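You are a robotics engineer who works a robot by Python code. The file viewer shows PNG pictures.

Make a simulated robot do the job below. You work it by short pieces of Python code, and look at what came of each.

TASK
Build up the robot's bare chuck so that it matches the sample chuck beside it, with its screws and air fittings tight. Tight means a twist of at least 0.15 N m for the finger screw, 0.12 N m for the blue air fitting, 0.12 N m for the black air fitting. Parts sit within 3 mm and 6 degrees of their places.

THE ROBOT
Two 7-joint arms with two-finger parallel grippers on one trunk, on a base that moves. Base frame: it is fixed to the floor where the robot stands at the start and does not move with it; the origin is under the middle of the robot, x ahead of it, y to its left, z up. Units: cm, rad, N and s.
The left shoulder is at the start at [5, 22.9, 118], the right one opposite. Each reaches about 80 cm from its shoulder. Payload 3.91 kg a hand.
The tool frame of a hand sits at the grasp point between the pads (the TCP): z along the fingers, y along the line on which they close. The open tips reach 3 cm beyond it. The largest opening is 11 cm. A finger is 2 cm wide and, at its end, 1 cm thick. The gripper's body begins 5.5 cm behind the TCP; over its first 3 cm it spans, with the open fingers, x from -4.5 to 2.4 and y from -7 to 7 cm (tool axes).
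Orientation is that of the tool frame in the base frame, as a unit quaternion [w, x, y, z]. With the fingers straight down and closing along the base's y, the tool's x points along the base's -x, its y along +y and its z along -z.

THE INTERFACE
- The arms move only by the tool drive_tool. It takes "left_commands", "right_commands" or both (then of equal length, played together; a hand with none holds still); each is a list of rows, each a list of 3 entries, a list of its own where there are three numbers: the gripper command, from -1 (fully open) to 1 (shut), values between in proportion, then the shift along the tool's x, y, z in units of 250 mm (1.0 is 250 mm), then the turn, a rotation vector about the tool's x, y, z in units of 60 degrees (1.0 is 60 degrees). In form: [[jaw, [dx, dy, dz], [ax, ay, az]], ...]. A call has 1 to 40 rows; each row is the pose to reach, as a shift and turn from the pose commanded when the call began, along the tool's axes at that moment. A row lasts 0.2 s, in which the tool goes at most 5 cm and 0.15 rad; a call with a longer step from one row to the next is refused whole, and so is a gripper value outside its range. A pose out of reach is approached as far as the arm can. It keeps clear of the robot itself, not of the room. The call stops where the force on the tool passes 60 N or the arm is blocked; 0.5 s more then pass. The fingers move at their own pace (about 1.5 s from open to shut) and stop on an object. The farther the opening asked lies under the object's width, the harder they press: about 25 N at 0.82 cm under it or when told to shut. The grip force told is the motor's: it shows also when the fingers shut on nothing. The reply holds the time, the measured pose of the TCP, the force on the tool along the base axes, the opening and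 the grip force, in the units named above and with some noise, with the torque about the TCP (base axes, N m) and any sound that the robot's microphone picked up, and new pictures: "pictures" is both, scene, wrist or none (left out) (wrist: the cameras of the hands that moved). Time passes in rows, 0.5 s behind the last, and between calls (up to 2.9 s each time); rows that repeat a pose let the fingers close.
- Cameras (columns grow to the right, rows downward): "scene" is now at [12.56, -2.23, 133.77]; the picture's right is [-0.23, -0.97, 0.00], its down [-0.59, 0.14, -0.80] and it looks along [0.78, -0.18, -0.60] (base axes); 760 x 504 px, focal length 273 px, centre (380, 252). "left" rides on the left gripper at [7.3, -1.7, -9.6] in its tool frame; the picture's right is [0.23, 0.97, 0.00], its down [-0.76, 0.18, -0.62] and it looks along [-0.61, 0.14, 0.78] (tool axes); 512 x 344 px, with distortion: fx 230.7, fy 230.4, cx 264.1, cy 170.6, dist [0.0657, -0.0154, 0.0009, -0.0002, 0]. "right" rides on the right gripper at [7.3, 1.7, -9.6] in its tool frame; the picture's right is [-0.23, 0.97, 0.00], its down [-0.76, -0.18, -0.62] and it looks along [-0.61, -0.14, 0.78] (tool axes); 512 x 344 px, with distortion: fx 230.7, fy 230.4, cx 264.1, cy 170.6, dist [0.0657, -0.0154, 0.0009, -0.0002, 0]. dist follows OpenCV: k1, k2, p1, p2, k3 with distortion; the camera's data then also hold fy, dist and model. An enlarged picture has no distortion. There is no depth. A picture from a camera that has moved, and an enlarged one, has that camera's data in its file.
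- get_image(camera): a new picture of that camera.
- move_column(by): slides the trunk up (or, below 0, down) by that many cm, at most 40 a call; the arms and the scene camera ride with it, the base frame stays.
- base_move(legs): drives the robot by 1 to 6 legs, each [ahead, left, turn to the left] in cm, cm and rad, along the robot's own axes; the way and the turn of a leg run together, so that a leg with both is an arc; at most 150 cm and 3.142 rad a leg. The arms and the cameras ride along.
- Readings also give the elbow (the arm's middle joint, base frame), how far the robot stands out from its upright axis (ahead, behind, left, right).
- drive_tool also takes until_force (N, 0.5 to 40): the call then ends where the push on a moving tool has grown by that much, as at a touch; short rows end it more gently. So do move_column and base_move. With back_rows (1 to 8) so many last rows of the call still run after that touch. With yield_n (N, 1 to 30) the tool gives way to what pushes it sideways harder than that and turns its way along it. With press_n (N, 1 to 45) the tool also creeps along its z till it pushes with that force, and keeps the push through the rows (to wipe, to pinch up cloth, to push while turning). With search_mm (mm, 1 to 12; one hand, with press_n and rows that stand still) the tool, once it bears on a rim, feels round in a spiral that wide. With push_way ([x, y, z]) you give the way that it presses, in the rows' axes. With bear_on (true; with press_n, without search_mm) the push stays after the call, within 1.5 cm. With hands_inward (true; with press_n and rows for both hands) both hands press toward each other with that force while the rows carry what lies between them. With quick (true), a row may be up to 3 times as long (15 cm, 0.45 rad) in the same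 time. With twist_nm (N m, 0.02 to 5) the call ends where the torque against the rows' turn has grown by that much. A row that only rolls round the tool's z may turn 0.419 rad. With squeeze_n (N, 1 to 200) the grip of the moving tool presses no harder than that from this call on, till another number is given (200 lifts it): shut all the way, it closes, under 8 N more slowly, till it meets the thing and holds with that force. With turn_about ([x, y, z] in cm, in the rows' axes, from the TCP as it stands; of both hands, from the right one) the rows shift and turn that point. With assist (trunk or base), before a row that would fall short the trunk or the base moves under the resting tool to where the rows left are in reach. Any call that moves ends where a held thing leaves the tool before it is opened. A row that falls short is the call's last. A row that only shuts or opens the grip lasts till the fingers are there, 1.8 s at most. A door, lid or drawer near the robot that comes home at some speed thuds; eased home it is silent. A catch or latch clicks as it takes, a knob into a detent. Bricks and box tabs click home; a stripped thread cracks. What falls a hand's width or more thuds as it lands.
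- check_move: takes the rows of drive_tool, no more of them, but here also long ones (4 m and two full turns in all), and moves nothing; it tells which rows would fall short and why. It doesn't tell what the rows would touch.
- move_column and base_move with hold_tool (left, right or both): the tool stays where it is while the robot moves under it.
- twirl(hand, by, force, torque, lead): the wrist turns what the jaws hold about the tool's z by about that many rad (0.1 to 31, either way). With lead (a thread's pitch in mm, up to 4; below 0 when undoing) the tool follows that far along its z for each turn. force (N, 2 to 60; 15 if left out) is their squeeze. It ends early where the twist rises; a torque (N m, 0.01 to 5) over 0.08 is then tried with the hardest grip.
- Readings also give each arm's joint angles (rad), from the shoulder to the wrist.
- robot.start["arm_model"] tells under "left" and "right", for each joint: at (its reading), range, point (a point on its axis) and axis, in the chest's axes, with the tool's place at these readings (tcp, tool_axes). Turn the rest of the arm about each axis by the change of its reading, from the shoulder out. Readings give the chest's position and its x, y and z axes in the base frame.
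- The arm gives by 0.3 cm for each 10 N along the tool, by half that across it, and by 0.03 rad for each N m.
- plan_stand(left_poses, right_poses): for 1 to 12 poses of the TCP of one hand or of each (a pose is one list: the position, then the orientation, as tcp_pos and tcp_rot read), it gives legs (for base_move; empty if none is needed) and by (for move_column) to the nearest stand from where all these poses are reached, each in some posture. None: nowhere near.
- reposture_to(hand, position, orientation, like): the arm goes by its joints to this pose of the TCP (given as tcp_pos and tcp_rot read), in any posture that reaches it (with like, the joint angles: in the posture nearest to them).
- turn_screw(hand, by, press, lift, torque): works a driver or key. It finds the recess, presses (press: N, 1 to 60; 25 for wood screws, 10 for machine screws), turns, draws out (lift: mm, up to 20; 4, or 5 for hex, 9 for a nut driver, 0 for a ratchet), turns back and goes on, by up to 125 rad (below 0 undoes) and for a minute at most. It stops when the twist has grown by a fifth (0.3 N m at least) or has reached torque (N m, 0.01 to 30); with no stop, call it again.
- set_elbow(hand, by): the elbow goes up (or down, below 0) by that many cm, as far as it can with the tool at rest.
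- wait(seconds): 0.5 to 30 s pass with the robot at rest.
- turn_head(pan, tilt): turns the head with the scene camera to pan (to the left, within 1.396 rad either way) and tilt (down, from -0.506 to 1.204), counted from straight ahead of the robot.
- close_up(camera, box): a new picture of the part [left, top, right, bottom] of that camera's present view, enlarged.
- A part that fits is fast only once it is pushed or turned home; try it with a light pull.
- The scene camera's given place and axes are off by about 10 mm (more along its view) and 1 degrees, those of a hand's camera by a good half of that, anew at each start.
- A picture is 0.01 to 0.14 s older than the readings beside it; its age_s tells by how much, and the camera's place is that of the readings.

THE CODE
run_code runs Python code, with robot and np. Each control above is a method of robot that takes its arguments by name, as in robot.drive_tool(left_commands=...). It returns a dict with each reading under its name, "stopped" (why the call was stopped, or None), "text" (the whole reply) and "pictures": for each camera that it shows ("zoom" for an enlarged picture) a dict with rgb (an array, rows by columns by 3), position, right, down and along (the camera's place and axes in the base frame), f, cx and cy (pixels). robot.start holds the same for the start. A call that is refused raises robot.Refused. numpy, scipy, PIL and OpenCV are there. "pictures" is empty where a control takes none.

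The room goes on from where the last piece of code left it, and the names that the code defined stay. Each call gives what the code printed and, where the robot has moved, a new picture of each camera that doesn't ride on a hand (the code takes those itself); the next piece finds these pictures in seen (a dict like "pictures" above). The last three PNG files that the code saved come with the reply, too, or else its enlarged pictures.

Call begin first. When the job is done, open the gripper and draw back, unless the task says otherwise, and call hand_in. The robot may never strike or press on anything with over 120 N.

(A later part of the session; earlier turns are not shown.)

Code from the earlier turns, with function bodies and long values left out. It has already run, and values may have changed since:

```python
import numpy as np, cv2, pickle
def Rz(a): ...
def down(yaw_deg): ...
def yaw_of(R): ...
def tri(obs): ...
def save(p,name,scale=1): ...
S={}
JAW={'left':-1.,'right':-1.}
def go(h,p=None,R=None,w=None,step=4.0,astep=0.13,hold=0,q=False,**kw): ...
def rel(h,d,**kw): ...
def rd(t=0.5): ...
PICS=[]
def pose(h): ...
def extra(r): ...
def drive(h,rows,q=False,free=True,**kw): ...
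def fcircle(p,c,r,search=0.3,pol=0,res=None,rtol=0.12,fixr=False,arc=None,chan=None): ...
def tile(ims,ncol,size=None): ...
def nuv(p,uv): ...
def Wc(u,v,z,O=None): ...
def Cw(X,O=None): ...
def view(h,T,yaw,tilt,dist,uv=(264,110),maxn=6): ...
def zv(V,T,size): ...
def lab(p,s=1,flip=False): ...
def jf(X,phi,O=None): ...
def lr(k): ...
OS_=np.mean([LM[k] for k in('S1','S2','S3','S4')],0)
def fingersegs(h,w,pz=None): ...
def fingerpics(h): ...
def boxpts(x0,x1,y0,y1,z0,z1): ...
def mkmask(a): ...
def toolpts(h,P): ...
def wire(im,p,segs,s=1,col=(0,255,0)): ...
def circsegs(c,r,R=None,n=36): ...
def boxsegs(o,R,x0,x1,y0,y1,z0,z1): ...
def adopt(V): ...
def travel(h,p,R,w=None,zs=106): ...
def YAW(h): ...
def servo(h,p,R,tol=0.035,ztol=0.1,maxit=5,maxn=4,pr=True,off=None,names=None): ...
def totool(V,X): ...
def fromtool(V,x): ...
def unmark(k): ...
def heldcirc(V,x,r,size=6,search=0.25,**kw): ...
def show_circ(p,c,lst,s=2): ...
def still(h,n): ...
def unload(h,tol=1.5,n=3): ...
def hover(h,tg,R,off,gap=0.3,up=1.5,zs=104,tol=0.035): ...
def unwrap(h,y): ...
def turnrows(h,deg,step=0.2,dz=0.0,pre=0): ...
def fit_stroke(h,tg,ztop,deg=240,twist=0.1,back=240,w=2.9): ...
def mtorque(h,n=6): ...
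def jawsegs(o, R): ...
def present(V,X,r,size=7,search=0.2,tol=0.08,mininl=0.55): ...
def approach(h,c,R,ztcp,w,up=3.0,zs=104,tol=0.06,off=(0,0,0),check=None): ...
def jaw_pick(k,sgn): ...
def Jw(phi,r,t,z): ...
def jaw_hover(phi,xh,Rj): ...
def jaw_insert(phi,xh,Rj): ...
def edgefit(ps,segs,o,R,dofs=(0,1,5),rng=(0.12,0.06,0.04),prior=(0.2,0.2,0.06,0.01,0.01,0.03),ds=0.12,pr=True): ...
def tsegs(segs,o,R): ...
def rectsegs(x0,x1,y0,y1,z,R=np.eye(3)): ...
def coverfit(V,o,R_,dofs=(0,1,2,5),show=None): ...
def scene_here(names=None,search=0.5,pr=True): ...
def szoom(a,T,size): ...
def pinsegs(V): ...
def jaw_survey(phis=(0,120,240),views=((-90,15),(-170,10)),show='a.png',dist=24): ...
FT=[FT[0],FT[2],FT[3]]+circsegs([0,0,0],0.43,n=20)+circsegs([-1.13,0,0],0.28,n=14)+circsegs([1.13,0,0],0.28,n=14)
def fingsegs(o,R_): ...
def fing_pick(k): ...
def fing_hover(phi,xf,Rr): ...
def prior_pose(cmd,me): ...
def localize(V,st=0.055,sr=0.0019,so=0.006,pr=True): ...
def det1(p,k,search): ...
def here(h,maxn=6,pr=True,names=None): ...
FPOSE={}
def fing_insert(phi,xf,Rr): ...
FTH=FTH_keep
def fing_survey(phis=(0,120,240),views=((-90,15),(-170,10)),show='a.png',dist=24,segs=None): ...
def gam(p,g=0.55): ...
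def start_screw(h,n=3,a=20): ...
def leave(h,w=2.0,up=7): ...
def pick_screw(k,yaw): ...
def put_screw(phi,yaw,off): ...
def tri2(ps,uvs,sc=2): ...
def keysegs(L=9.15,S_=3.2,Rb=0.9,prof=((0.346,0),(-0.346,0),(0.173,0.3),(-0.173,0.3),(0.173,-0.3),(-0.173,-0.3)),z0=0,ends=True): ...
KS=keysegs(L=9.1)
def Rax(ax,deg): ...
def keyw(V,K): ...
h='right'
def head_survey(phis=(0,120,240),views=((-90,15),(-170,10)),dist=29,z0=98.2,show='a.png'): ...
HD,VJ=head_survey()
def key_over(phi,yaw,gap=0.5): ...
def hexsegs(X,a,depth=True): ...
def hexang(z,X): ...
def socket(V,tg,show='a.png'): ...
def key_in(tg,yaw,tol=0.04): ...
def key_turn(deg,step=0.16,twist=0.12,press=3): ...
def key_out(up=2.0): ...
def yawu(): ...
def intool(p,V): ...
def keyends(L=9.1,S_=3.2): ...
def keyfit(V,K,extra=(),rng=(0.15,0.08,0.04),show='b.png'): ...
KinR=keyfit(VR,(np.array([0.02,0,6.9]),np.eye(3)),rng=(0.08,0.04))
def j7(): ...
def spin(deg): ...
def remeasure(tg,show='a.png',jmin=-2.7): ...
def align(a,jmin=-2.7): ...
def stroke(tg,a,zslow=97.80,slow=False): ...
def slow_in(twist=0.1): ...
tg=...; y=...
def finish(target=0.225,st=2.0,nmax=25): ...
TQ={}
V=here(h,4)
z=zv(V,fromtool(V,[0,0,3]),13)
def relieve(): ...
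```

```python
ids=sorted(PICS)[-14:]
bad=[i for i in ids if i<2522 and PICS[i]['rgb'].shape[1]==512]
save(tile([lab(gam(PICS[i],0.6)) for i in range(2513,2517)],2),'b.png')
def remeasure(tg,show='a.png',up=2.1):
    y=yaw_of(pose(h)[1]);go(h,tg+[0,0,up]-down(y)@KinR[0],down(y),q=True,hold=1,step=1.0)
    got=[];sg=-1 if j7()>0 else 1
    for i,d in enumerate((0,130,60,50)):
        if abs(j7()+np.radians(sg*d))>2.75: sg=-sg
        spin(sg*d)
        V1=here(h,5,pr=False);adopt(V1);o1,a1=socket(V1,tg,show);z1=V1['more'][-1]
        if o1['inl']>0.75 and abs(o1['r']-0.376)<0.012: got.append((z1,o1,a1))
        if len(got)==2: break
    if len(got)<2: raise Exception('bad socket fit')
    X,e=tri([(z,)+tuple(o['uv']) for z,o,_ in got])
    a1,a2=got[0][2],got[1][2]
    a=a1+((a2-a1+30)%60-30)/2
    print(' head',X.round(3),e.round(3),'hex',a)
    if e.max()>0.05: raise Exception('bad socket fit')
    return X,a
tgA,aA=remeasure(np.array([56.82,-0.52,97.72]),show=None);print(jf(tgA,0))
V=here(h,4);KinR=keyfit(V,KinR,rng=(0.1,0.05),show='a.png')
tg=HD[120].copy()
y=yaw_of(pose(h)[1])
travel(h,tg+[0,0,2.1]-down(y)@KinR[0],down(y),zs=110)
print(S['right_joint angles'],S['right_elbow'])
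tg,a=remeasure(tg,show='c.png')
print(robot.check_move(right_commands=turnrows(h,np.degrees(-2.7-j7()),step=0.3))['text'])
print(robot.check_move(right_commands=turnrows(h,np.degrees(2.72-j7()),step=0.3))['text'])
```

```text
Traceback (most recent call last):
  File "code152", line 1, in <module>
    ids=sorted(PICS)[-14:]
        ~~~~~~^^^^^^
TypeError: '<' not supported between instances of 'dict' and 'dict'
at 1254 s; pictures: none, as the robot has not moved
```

```python
save(tile([lab(gam(PICS[i],0.6)) for i in range(2513,2517)],2),'b.png')
def remeasure(tg,show='a.png',up=2.1):
    y=yaw_of(pose(h)[1]);go(h,tg+[0,0,up]-down(y)@KinR[0],down(y),q=True,hold=1,step=1.0)
    got=[];sg=-1 if j7()>0 else 1
    for i,d in enumerate((0,130,60,50)):
        if abs(j7()+np.radians(sg*d))>2.75: sg=-sg
        spin(sg*d)
        V1=here(h,5,pr=False);adopt(V1);o1,a1=socket(V1,tg,show);z1=V1['more'][-1]
        if o1['inl']>0.75 and abs(o1['r']-0.376)<0.012: got.append((z1,o1,a1))
        if len(got)==2: break
    if len(got)<2: raise Exception('bad socket fit')
    X,e=tri([(z,)+tuple(o['uv']) for z,o,_ in got])
    a1,a2=got[0][2],got[1][2]
    a=a1+((a2-a1+30)%60-30)/2
    print(' head',X.round(3),e.round(3),'hex',a)
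    if e.max()>0.05: raise Exception('bad socket fit')
    return X,a
tgA,aA=remeasure(np.array([56.82,-0.52,97.72]),show=None);print(jf(tgA,0))
V=here(h,4);KinR=keyfit(V,KinR,rng=(0.1,0.05),show='a.png')
tg=HD[120].copy()
y=yaw_of(pose(h)[1])
travel(h,tg+[0,0,2.1]-down(y)@KinR[0],down(y),zs=110)
print(S['right_joint angles'],S['right_elbow'])
tg,a=remeasure(tg,show='c.png')
print(robot.check_move(right_commands=turnrows(h,np.degrees(-2.7-j7()),step=0.3))['text'])
print(robot.check_move(right_commands=turnrows(h,np.degrees(2.72-j7()),step=0.3))['text'])
```

```text
socket d [0.    0.014 0.   ] r 0.378 inl 0.94 hex 45 conf 3.11
 socket d [-0.025  0.021  0.   ] r 0.377 inl 0.97 hex 45 conf 2.94
 head [56.812 -0.499 97.75 ] [0.007 0.007] hex 45.0
[ 4.665  0.011 97.75 ]
loc right ['kf2', 'B2', 'C1', 'M1'] true-cmd mm [-0.05  0.   -0.01] sd [0.23 0.2  0.06] max 0.04 chi 2
 fit d mm [ 0.44  0.   -2.  ] deg [ 0.   -0.38  0.  ] n 99 inl 0.83
 key tip [0.062 0.    6.624] rot y deg -0.48
[1.688, 0.023, -1.461, 1.491, -1.461, 1.693, 1.698] [49.33, -27.44, 121.94]
 socket d [ 0.019 -0.031  0.   ] r 0.377 inl 0.96 hex 30 conf 3.08
 socket d [ 0.052 -0.06   0.   ] r 0.379 inl 0.94 hex 30 conf 2.93
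 head [49.286  2.305 98.214] [0.001 0.001] hex 30.0
every row is in reach
every row is in reach
at 1263 s; pictures: scene, b.png, a.png, c.png
```

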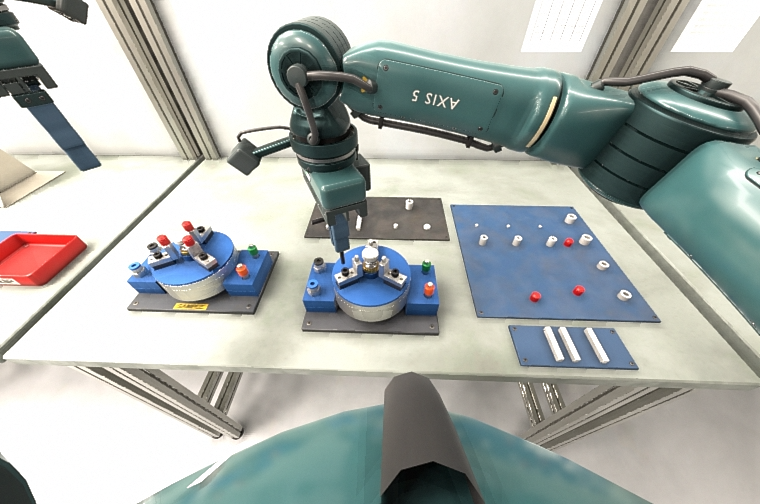

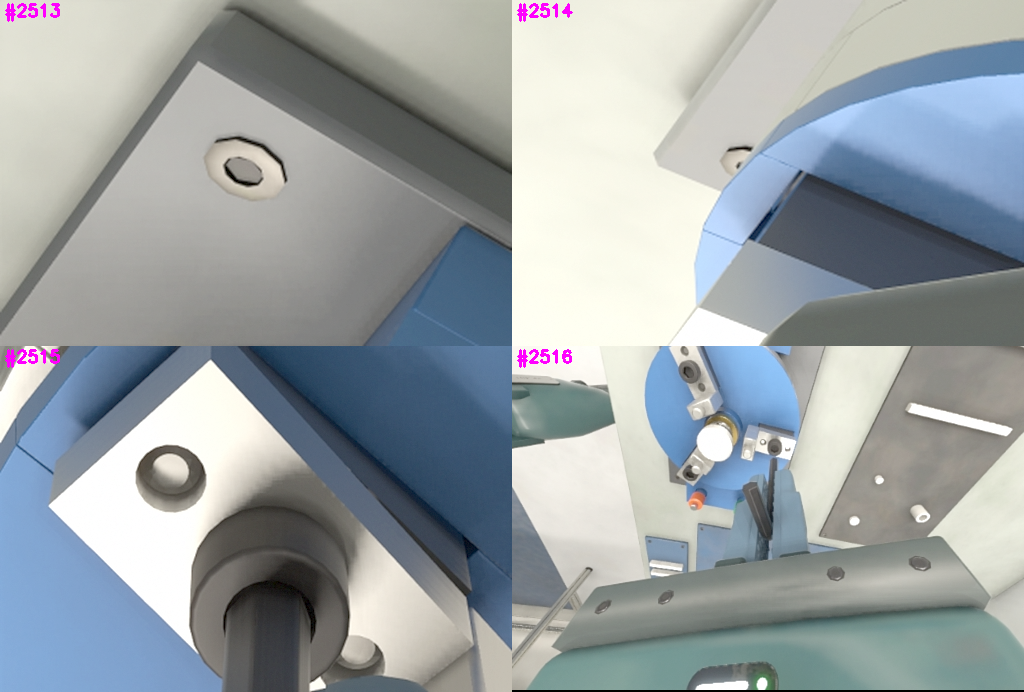

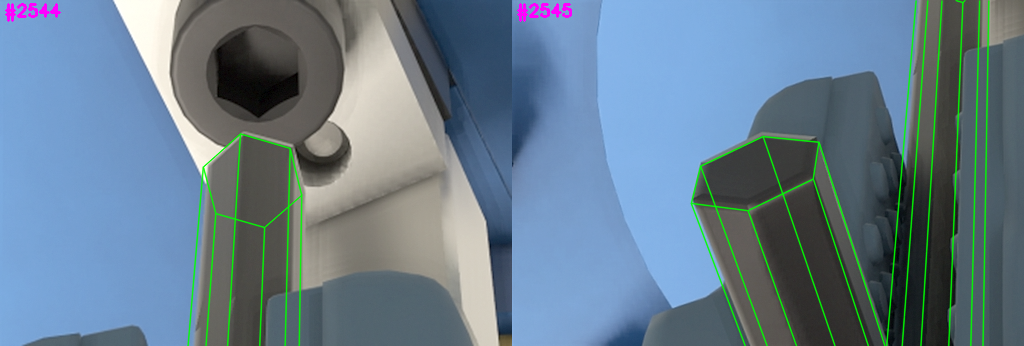

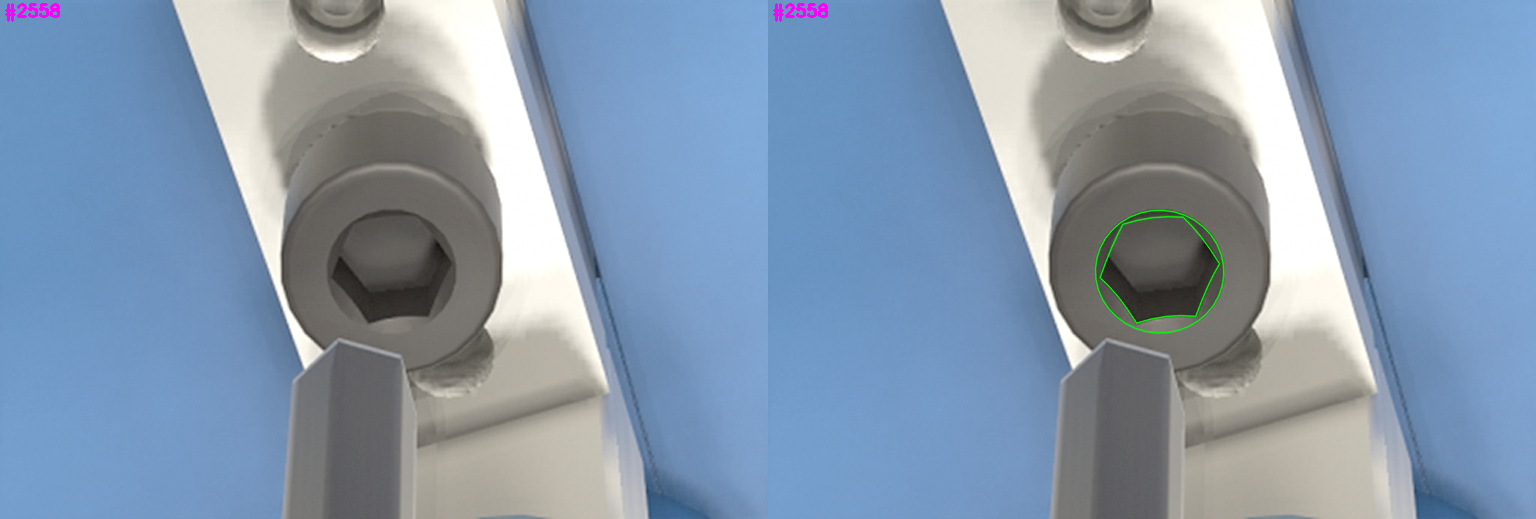

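```python
for i in range(2507,2524):
    p=PICS[i];print(i,p['rgb'].shape,round(p['f']),np.round(p['position'],2),p.get('age_s'))
full=[i for i in range(2500,2524) if PICS[i]['f']<240];print(full)
for i,n in zip(full[-3:],'abc'): save(lab(gam(PICS[i],0.7),2.5),n+'.png')
rd(0.5);
```

```text
2507 (346, 512, 3) 2994 [ 62.55  -6.19 114.35] 0.026
2508 (346, 512, 3) 610 [ 62.55  -6.19 114.35] 0.026
2509 (344, 512, 3) 231 [ 62.94  -5.73 116.5 ] 0.052
2510 (346, 512, 3) 2951 [ 62.94  -5.73 116.5 ] 0.052
2511 (346, 512, 3) 3088 [ 62.94  -5.73 116.5 ] 0.052
2512 (346, 512, 3) 2994 [ 62.94  -5.73 116.5 ] 0.052
2513 (346, 512, 3) 2994 [ 62.94  -5.73 116.5 ] 0.052
2514 (346, 512, 3) 2994 [ 62.94  -5.73 116.5 ] 0.052
2515 (346, 512, 3) 2234 [ 62.94  -5.73 116.5 ] 0.052
2516 (344, 512, 3) 231 [ 54.19   6.95 116.9 ] 0.046
2517 (346, 512, 3) 2968 [ 54.19   6.95 116.9 ] 0.046
2518 (346, 512, 3) 2951 [ 54.19   6.95 116.9 ] 0.046
2519 (346, 512, 3) 2959 [ 54.19   6.95 116.9 ] 0.046
2520 (346, 512, 3) 3038 [ 54.19   6.95 116.9 ] 0.046
2521 (346, 512, 3) 2976 [ 54.19   6.95 116.9 ] 0.046
2522 (346, 512, 3) 2282 [ 54.19   6.95 116.9 ] 0.046
2523 (344, 512, 3) 231 [ 54.07   6.98 116.93] 0.044
[2503, 2509, 2516, 2523]
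at 1263 s; pictures: scene, a.png, b.png, c.png
```

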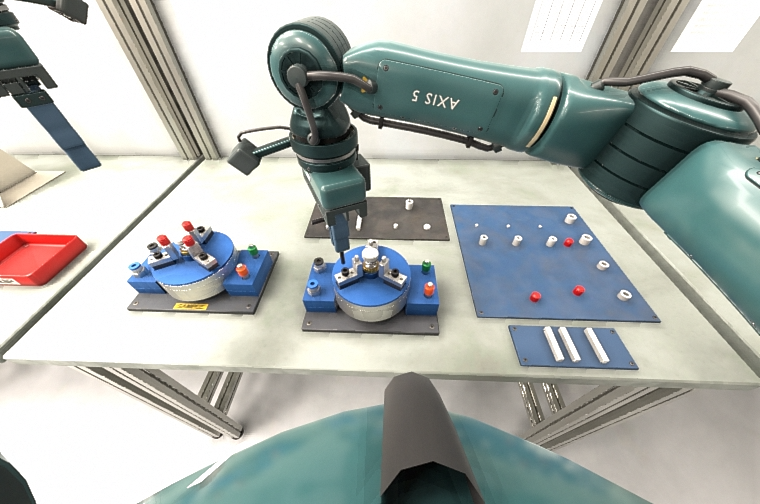

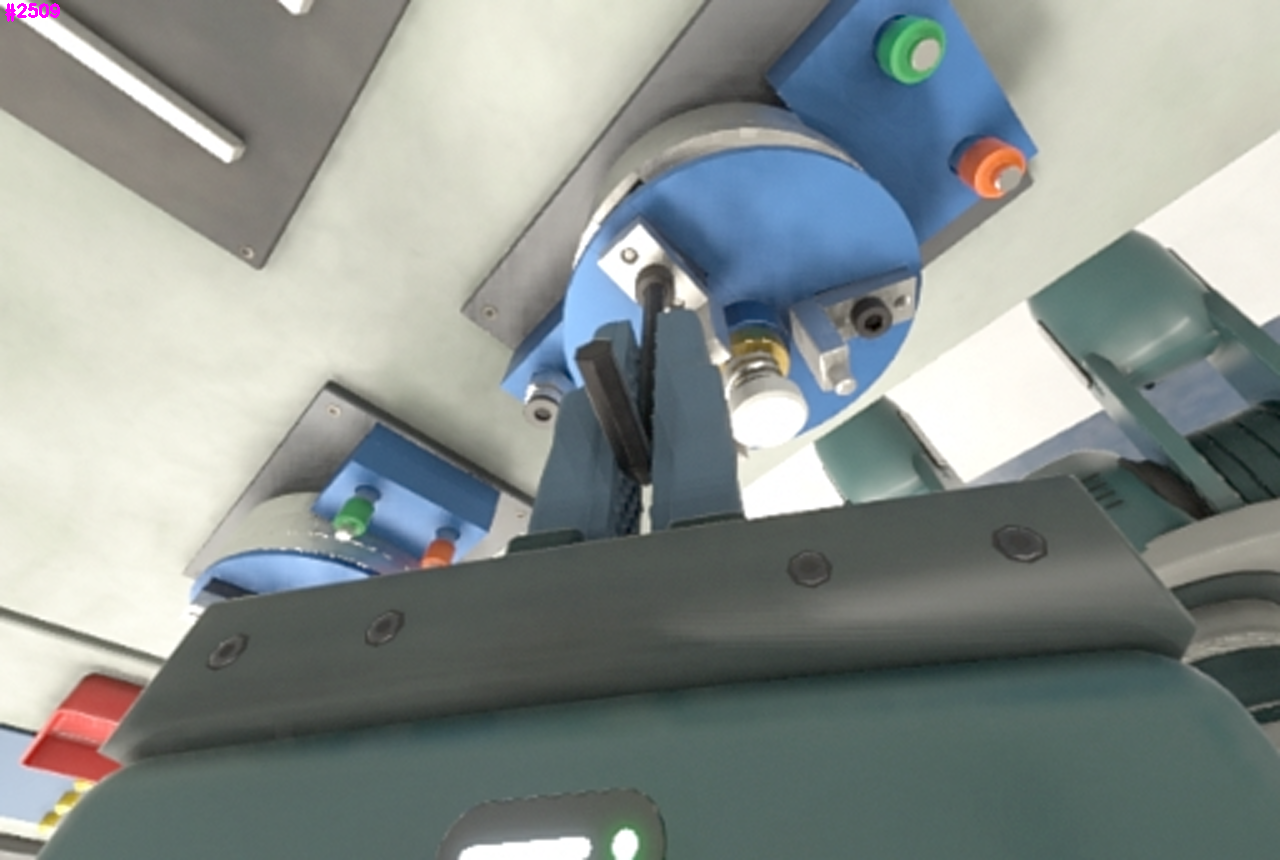

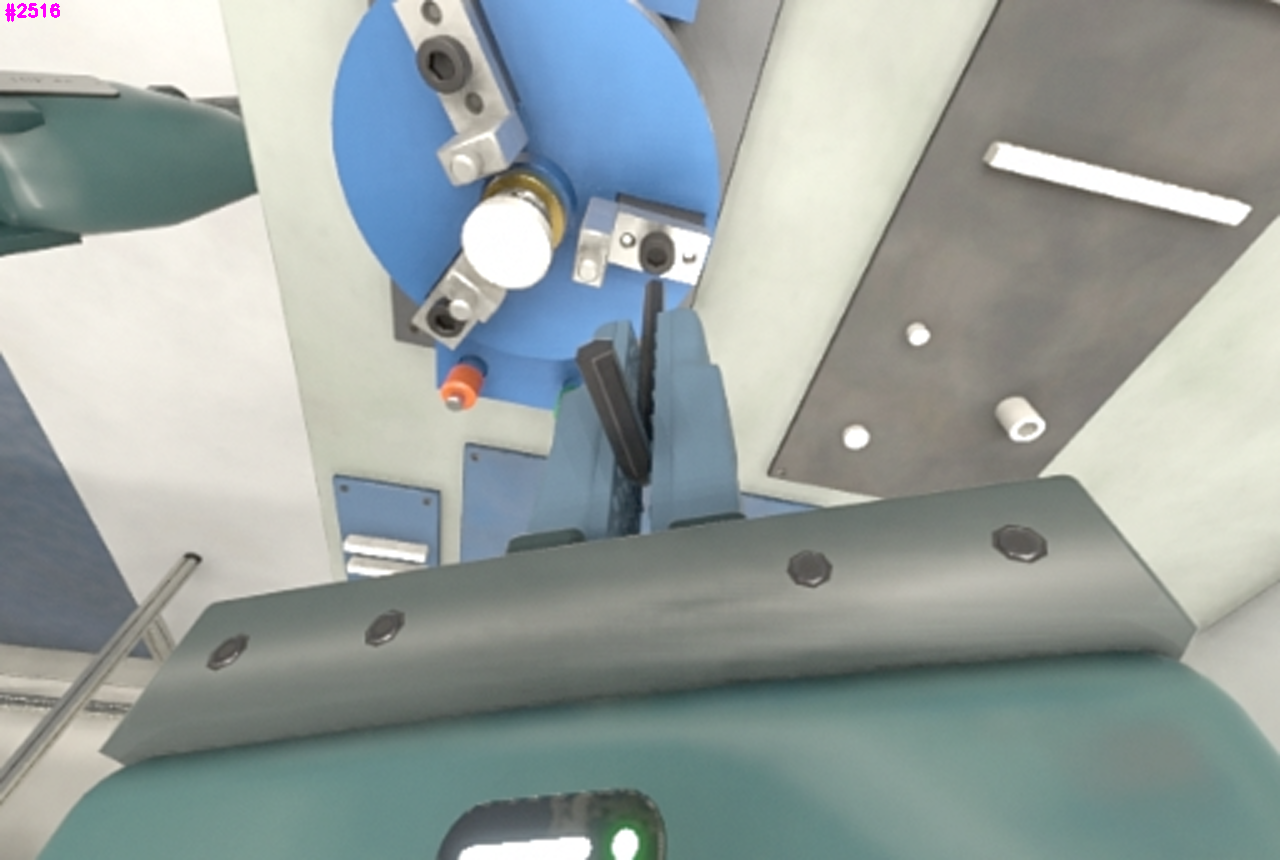

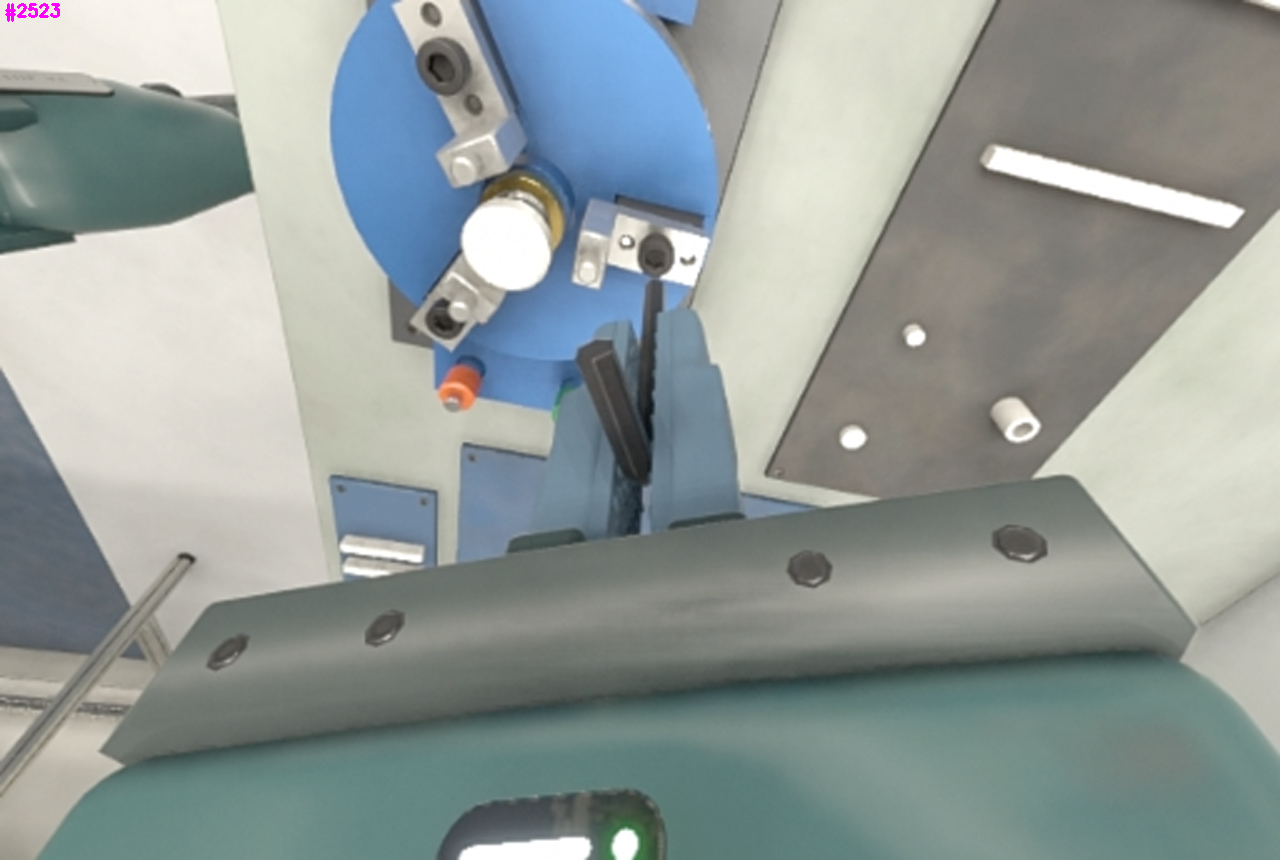

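```python
rel(h,[0,0,5],q=True)
VS_=[]
for yw,tl,dist in((-90,15,29),(-170,10,29),(-30,10,29),(-230,10,29)):
    y0=yawu()
    if abs(y0-yw)>150: spin((y0-yw)/2)
    V=view('right',Wc(0,0,98),yw,tl,dist,uv=(264,85));adopt(V)
    VS_.append(dict(V=V,all=zv(V,Wc(0,0,95.1),19),pin=zv(V,Wc(0,0,98.5),7),**{str(phi):zv(V,Jw(phi,4.4,0,97.3),7.5) for phi in(0,120,240)}))
save(tile([show_circ(gam(v['all'],0.8),Wc(-0.07,-0.04,0),[(6.4,95.12)],1.5) for v in VS_],2),'a.png')
for v in VS_:
    o=fcircle(v['pin'],Wc(0,0,99.83),1.3,0.3,0,rtol=0.06);v['o']=o;print('pin',Cw(o['X']),round(o['r'],3),round(o['inl'],2))
print(tri([(v['pin'],)+tuple(v['o']['uv']) for v in VS_]))
save(tile([lab(v['pin']) for v in VS_],2),'b.png')
sa=scene_here(search=0.6);save(np.vstack([szoom(sa,Wc(0,0,95),24)['rgb'],szoom(sa,Wc(0,0,95,OS_),24)['rgb']]),'c.png',1.3)
```

```text
loc right ['bf2', 'B3', 'B1', 'C4', 'M2'] true-cmd mm [ 0.13 -0.41 -1.53] sd [0.15 0.28 0.1 ] max 0.09 chi 13
loc right ['kf2', 'bf2', 'B3', 'B2', 'B4', 'B1'] true-cmd mm [0.21 0.87 0.35] sd [0.21 0.24 0.08] max 0.06 chi 7
loc right ['kf2', 'B2', 'B4', 'C1', 'M1', 'K2'] true-cmd mm [-0.48 -0.74  0.22] sd [0.23 0.16 0.07] max 0.05 chi 7
loc right ['B4', 'B2', 'C1', 'S3', 'C2'] true-cmd mm [ 1.39 -0.09  0.64] sd [0.13 0.24 0.12] max 0.09 chi 7
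pin [ 0.044  0.094 99.83 ] 1.301 0.96
pin [ 0.031  0.064 99.83 ] 1.299 0.9
pin [ 0.011  0.107 99.83 ] 1.318 1.0
pin [ 0.032  0.032 99.83 ] 1.305 0.9
(array([52.218, -1.184, 99.645]), array([0.011, 0.018, 0.001, 0.016]))
scene ['B1', 'B4', 'M1', 'M4', 'M2', 'C1', 'C4', 'S4', 'K1', 'C3'] [-0.215  0.818  1.064] [0.472 0.001 0.441] max mm 0.14
at 1278 s; pictures: scene, a.png, b.png, c.png
```

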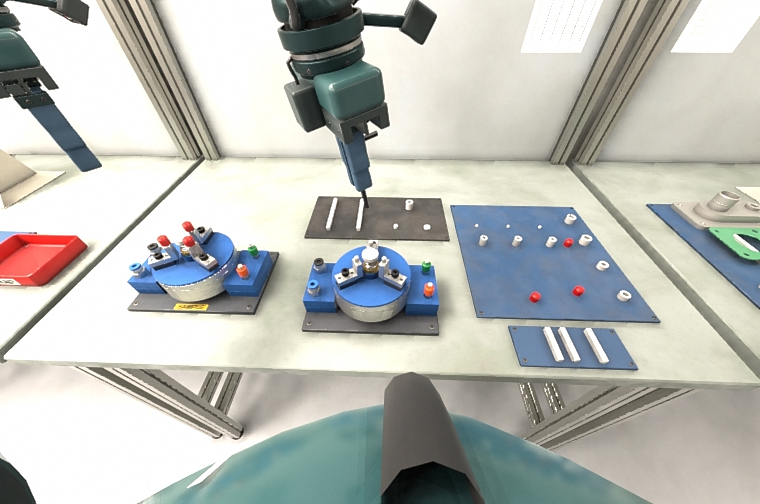

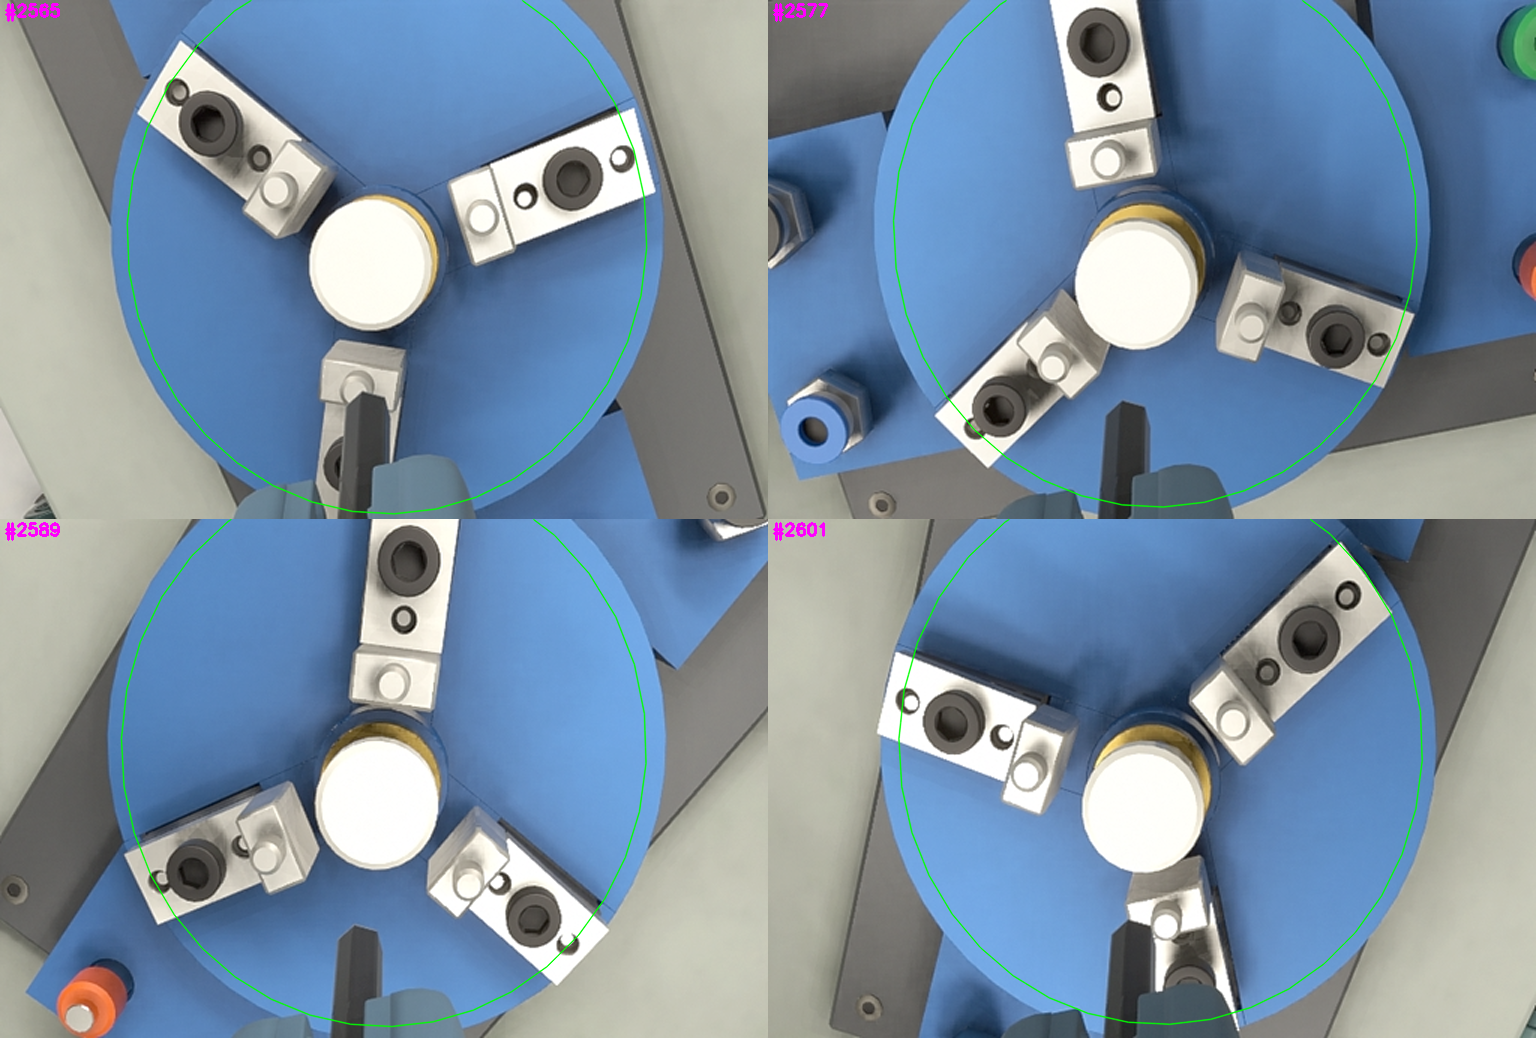

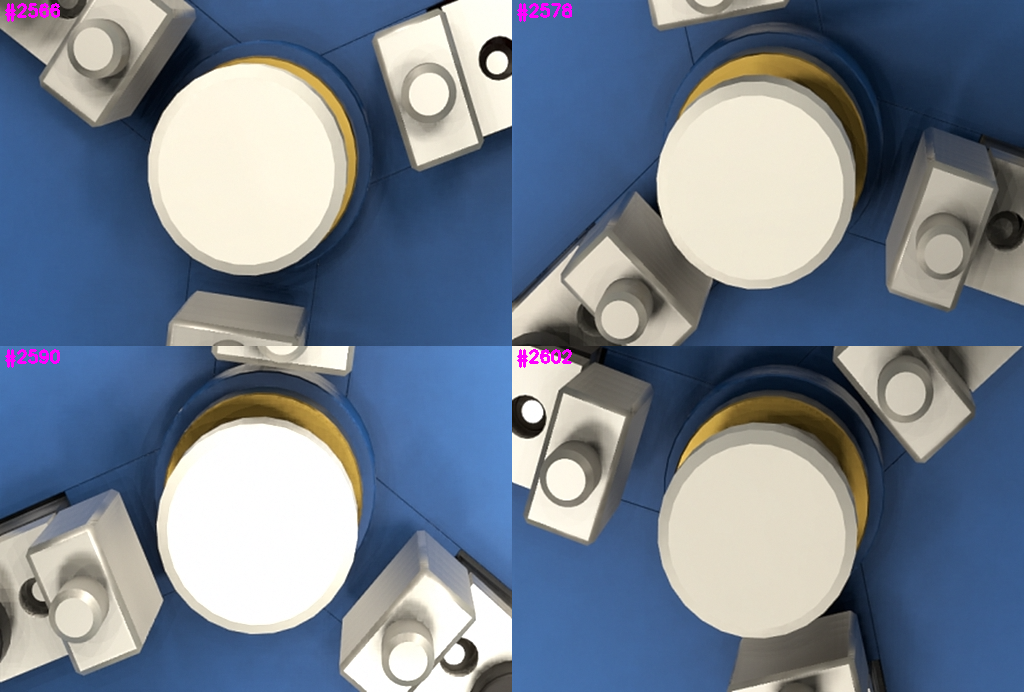

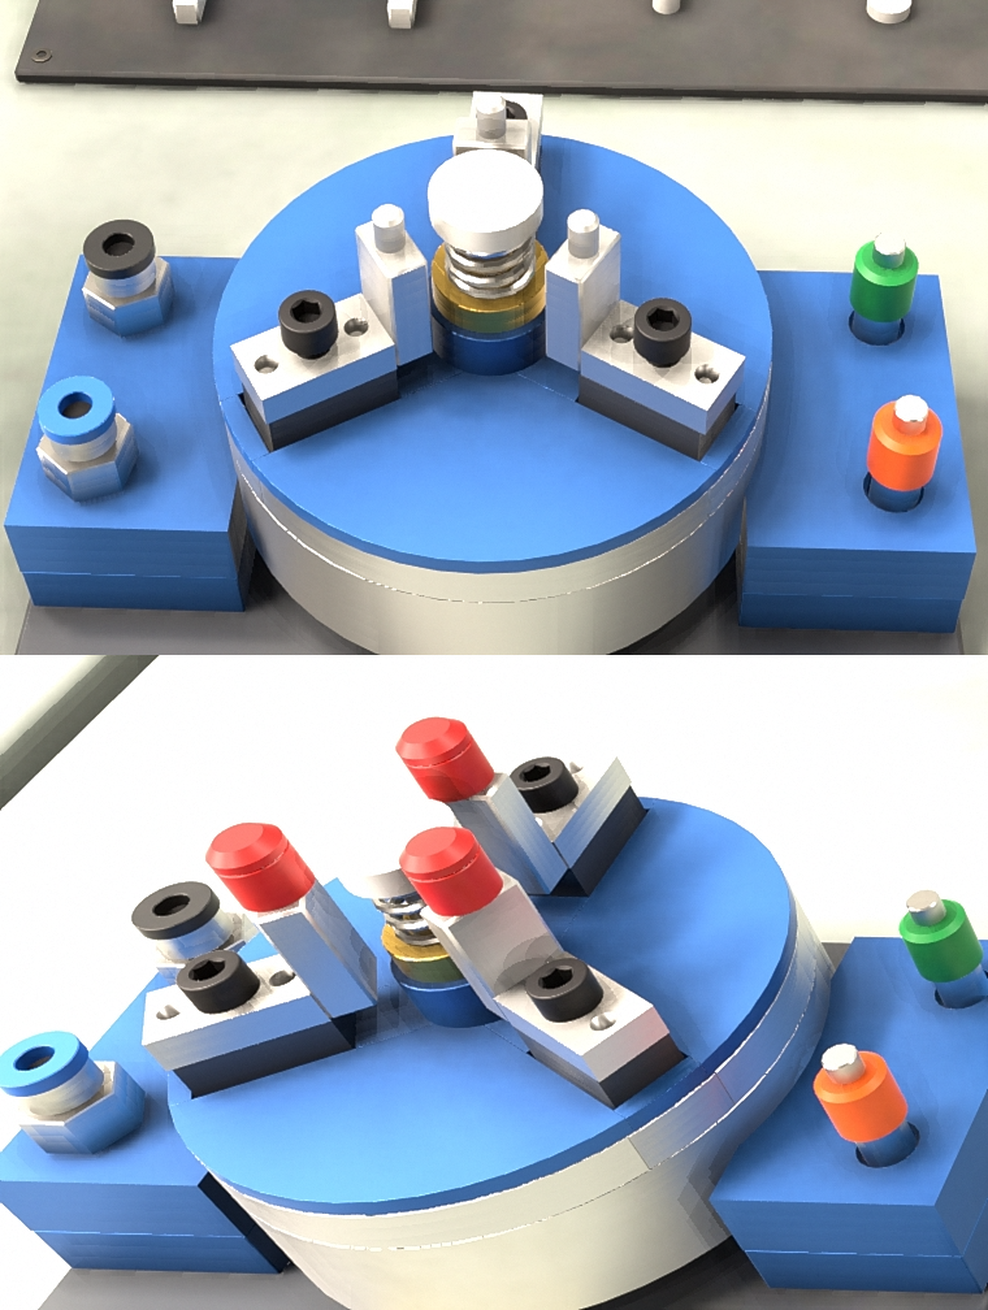

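```python
ps=[v['all'] for v in VS_]
cs=circsegs([0,0,0],6.8)
print(len(cs))
def circ(r,z=0,n=72): 
    t=np.linspace(0,2*np.pi,n+1);P=np.stack([r*np.cos(t),r*np.sin(t),np.full(n+1,z)],1);return [(P[i],P[i+1]) for i in range(n)]
o,R_=edgefit(ps,circ(6.8),Wc(-0.03,-0.02,95.12),np.eye(3),dofs=(0,1,2,3,4),rng=(0.15,0.08,0.05),prior=(.3,.3,.3,.03,.03,.03));print('cover',Cw(o))
for phi in (0,120,240):
    pp=[v[str(phi)] for v in VS_]
    sg=[s_ for s_ in FTH if np.hypot(*np.array(s_[0])[:2])>0.7]
    o,R_=edgefit(pp,sg,*FPOSE[phi],dofs=(0,1,2,3,4,5),rng=(0.15,0.06,0.04),prior=(.2,.2,.2,.03,.03,.03));FPOSE[phi]=(o,R_)
    print(phi,jf(o,phi),(np.degrees(np.arctan2(R_[1,0],R_[0,0]))-9.3-phi)%360-180,np.degrees(R_[:2,2]).round(2))
o,R_=edgefit([v['pin'] for v in VS_],circ(1.17),Wc(0.03,0.07,99.96),np.eye(3),dofs=(0,1,2),rng=(0.06,0.04),prior=(.3,.3,.3,.03,.03,.03));print('pin top',Cw(o))
save(tile([wire(lab(v['pin']),v['pin'],tsegs(circ(1.17),o,R_)) for v in VS_],2),'b.png')
save(tile([wire(lab(v[str(phi)]),v[str(phi)],tsegs(FT,*FPOSE[phi])) for phi in (0,120,240) for v in VS_[:3]],3),'a.png');rd(0.5);
```

```text
36
 fit d mm [-0.26  0.6  -0.08] deg [-0.15 -0.42  0.  ] n 777 inl 0.64
cover [-0.046  0.044 95.112]
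 fit d mm [0.05 0.73 1.01] deg [ 0.09  1.65 -1.37] n 266 inl 0.82
0 [ 4.714  0.018 96.942] -1.973074349870359 [ 1.65 -0.11]
 fit d mm [ 1.43 -0.82  0.76] deg [-0.74  0.01  1.12] n 221 inl 0.78
120 [ 4.626 -0.012 96.936] 1.3979772452092334 [-0.    0.74]
 fit d mm [1.64 0.07 1.31] deg [ 2.06 -0.24  0.42] n 225 inl 0.78
240 [ 4.662  0.053 96.985] -0.3425201278367922 [-0.23 -2.06]
 fit d mm [-0.1   0.24 -1.14] deg [0. 0. 0.] n 199 inl 0.57
pin top [ 0.024  0.095 99.846]
at 1278 s; pictures: scene, b.png, a.png
```

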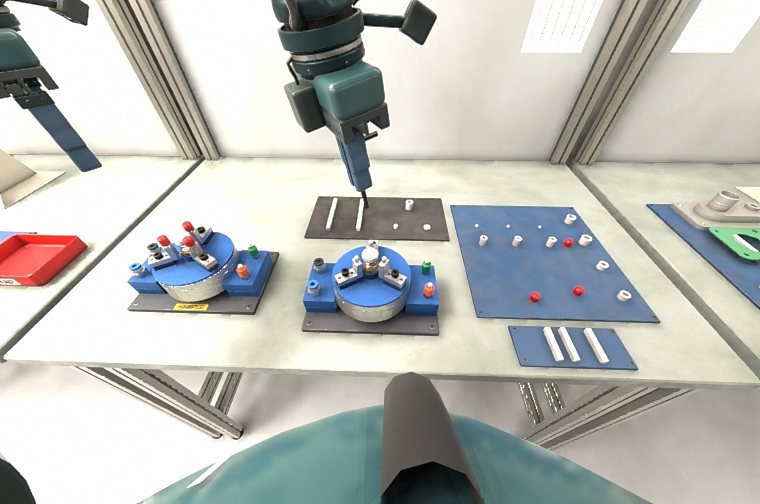

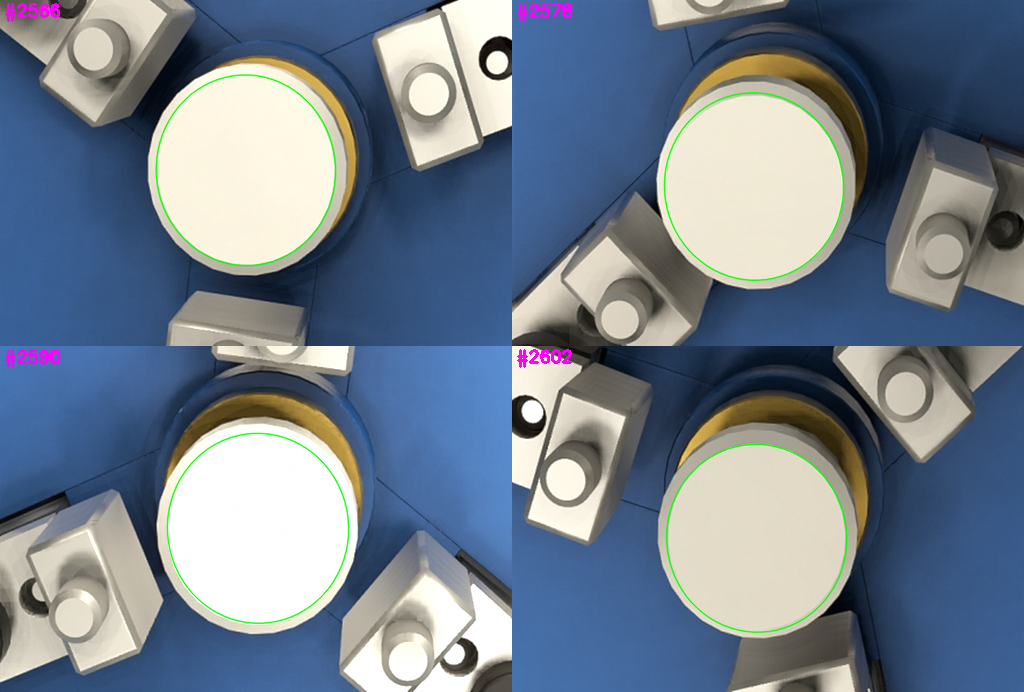

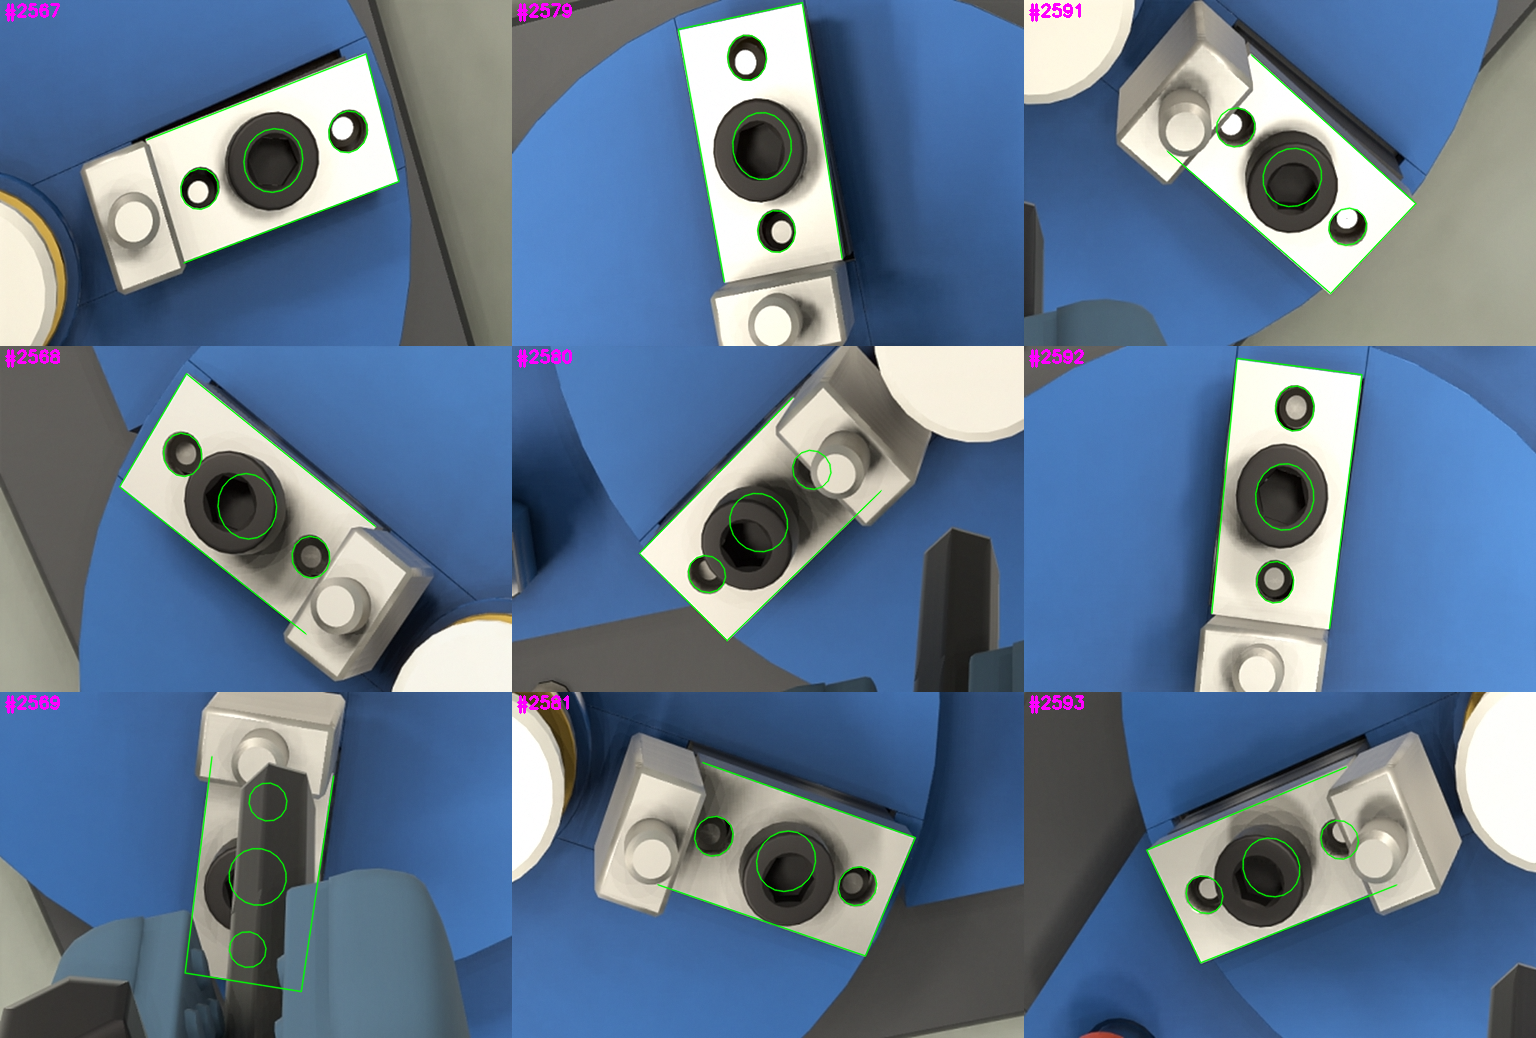

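```python
def wig_rows(dz,n=6,amp=1.5):
    return [[JAW[h],[0,0,-dz/25*i/n],[0,0,(0 if i==n else (-amp if i%2 else amp*0.3))/60]] for i in range(1,n+1)]
def key_out(up=2.0):
    # take off the push, the side load and the wind-up first
    for i in range(3):
        T,F=mtorque(h,2)
        if np.linalg.norm(F[:2])<1.3 and abs(T[2])<0.04: break
        p,R=pose(h);d=F*[0.025,0.025,0.0]
        go(h,p+d,R@Rz(-np.radians(np.clip(T[2]*25+np.sign(T[2])*1.5,-6,6))) if abs(T[2])>=0.04 else R,q=True,free=False,step=0.3,astep=0.04,hold=1)
    print(' before lift T',T.round(2),'F',F.round(1))
    for k in range(3):
        drive(h,wig_rows(0.25),q=True,free=False)
        T,F=mtorque(h,2)
        if F[2]<-0.8:
            print(' STUCK',k,T.round(2),F.round(1));raise Exception('key sticks')
    rel(h,[0,0,0.4],step=0.2,q=True,free=False)
    T,F=mtorque(h,2)
    if np.linalg.norm(F)>0.8: print(T,F);raise Exception('key sticks')
    rel(h,[0,0,up-0.7],step=0.6,q=True,hold=1)
def rundown(tg,a,nmax=6):
    for i in range(nmax):
        if tg[2]<97.80: break
        r,tu=stroke(tg,a,zslow=97.77)
        if r is None:
            print('not in');rel(h,[0,0,1],step=0.3,q=True,free=False)
        elif r['stopped']: return tg,a,r
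        else: key_out()
        tg,a=remeasure(tg-[0,0,tu/360*0.125])
    return tg,a,None
V=here(h,4);KinR=keyfit(V,(np.array([0.02,0,6.75]),np.eye(3)),rng=(0.1,0.05),show='b.png')
KinR=(np.array([0.03,0,6.72]),np.eye(3))
tg=np.array([49.286,2.305,98.214])
travel(h,tg+[0,0,2.1]-down(-200)@KinR[0],down(-200),zs=110)
tg,a=remeasure(tg)
tg,a,r=rundown(tg,a,2)
```

```text
loc right ['B4', 'B2', 'C1', 'S3'] true-cmd mm [-0.17 -0.   -0.11] sd [0.28 0.25 0.13] max 0.03 chi 2
 fit d mm [-0.26  0.    0.09] deg [ 0.   -0.54  0.  ] n 98 inl 0.70
 key tip [-0.006  0.     6.759] rot y deg -0.54
 socket d [-0.006  0.004  0.   ] r 0.376 inl 1.00 hex 30 conf 2.94
 socket d [-0.006  0.014  0.   ] r 0.377 inl 0.94 hex 30 conf 3.61
 head [49.279  2.313 98.203] [0.002 0.002] hex 30.0
right p=[ 49.26   2.43 104.57] cmd=[ 49.26   2.43 104.57] yaw=29.9 tilt=[-0.1 -0.1] F=[0.0, 0.6, 0.8] T=[-0.01, 0.01, -0.01] w=0.57 g=25.1 stop=stopped in row 10 (right hand): the force on the tool changed by as much as was asked; the commanded pose now lies on the row's line, as far along as the tool got | stopped in row 10 (right hand): the force on the tool changed by as much as was asked; the commanded pose now lies on the row's line, as far along as the tool got
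 aim err mm [ 0.21 -0.34] tip-top [-0.031 -0.007 -0.354]
 turned 273 dz -0.13 F [-0.2, -0.3, 3.7] T [0.02, -0.01, 0.01] None
 before lift T [-0.02 -0.02 -0.02] F [ 0.1 -0.1  3.3]
 socket d [0.012 0.012 0.   ] r 0.376 inl 1.00 hex 1 conf 2.66
 socket d [0.013 0.025 0.   ] r 0.378 inl 0.92 hex 1 conf 3.14
 head [49.288  2.332 98.091] [0.001 0.001] hex 1.0
right p=[ 49.25   2.35 104.91] cmd=[ 49.25   2.35 104.91] yaw=61.2 tilt=[-0.1 -0.2] F=[-0.1, -0.4, -0.5] T=[0.02, 0.01, 0.0] w=0.57 g=25.3 stop=stopped in row 4 (right hand): the force on the tool changed by as much as was asked; the commanded pose now lies on the row's line, as far along as the tool got | stopped in row 4 (right hand): the force on the tool changed by as much as was asked; the commanded pose now lies on the row's line, as far along as the tool got
 aim err mm [-0.09  0.72] tip-top [-0.033  0.057  0.124]
not in
 socket d [-0.006  0.002  0.   ] r 0.377 inl 0.96 hex 1 conf 2.63
 socket d [-0.009  0.003  0.   ] r 0.377 inl 0.97 hex 1 conf 3.49
 head [49.281  2.335 98.09 ] [0.002 0.002] hex 1.0
at 1322 s; pictures: scene, b.png, a.png
```

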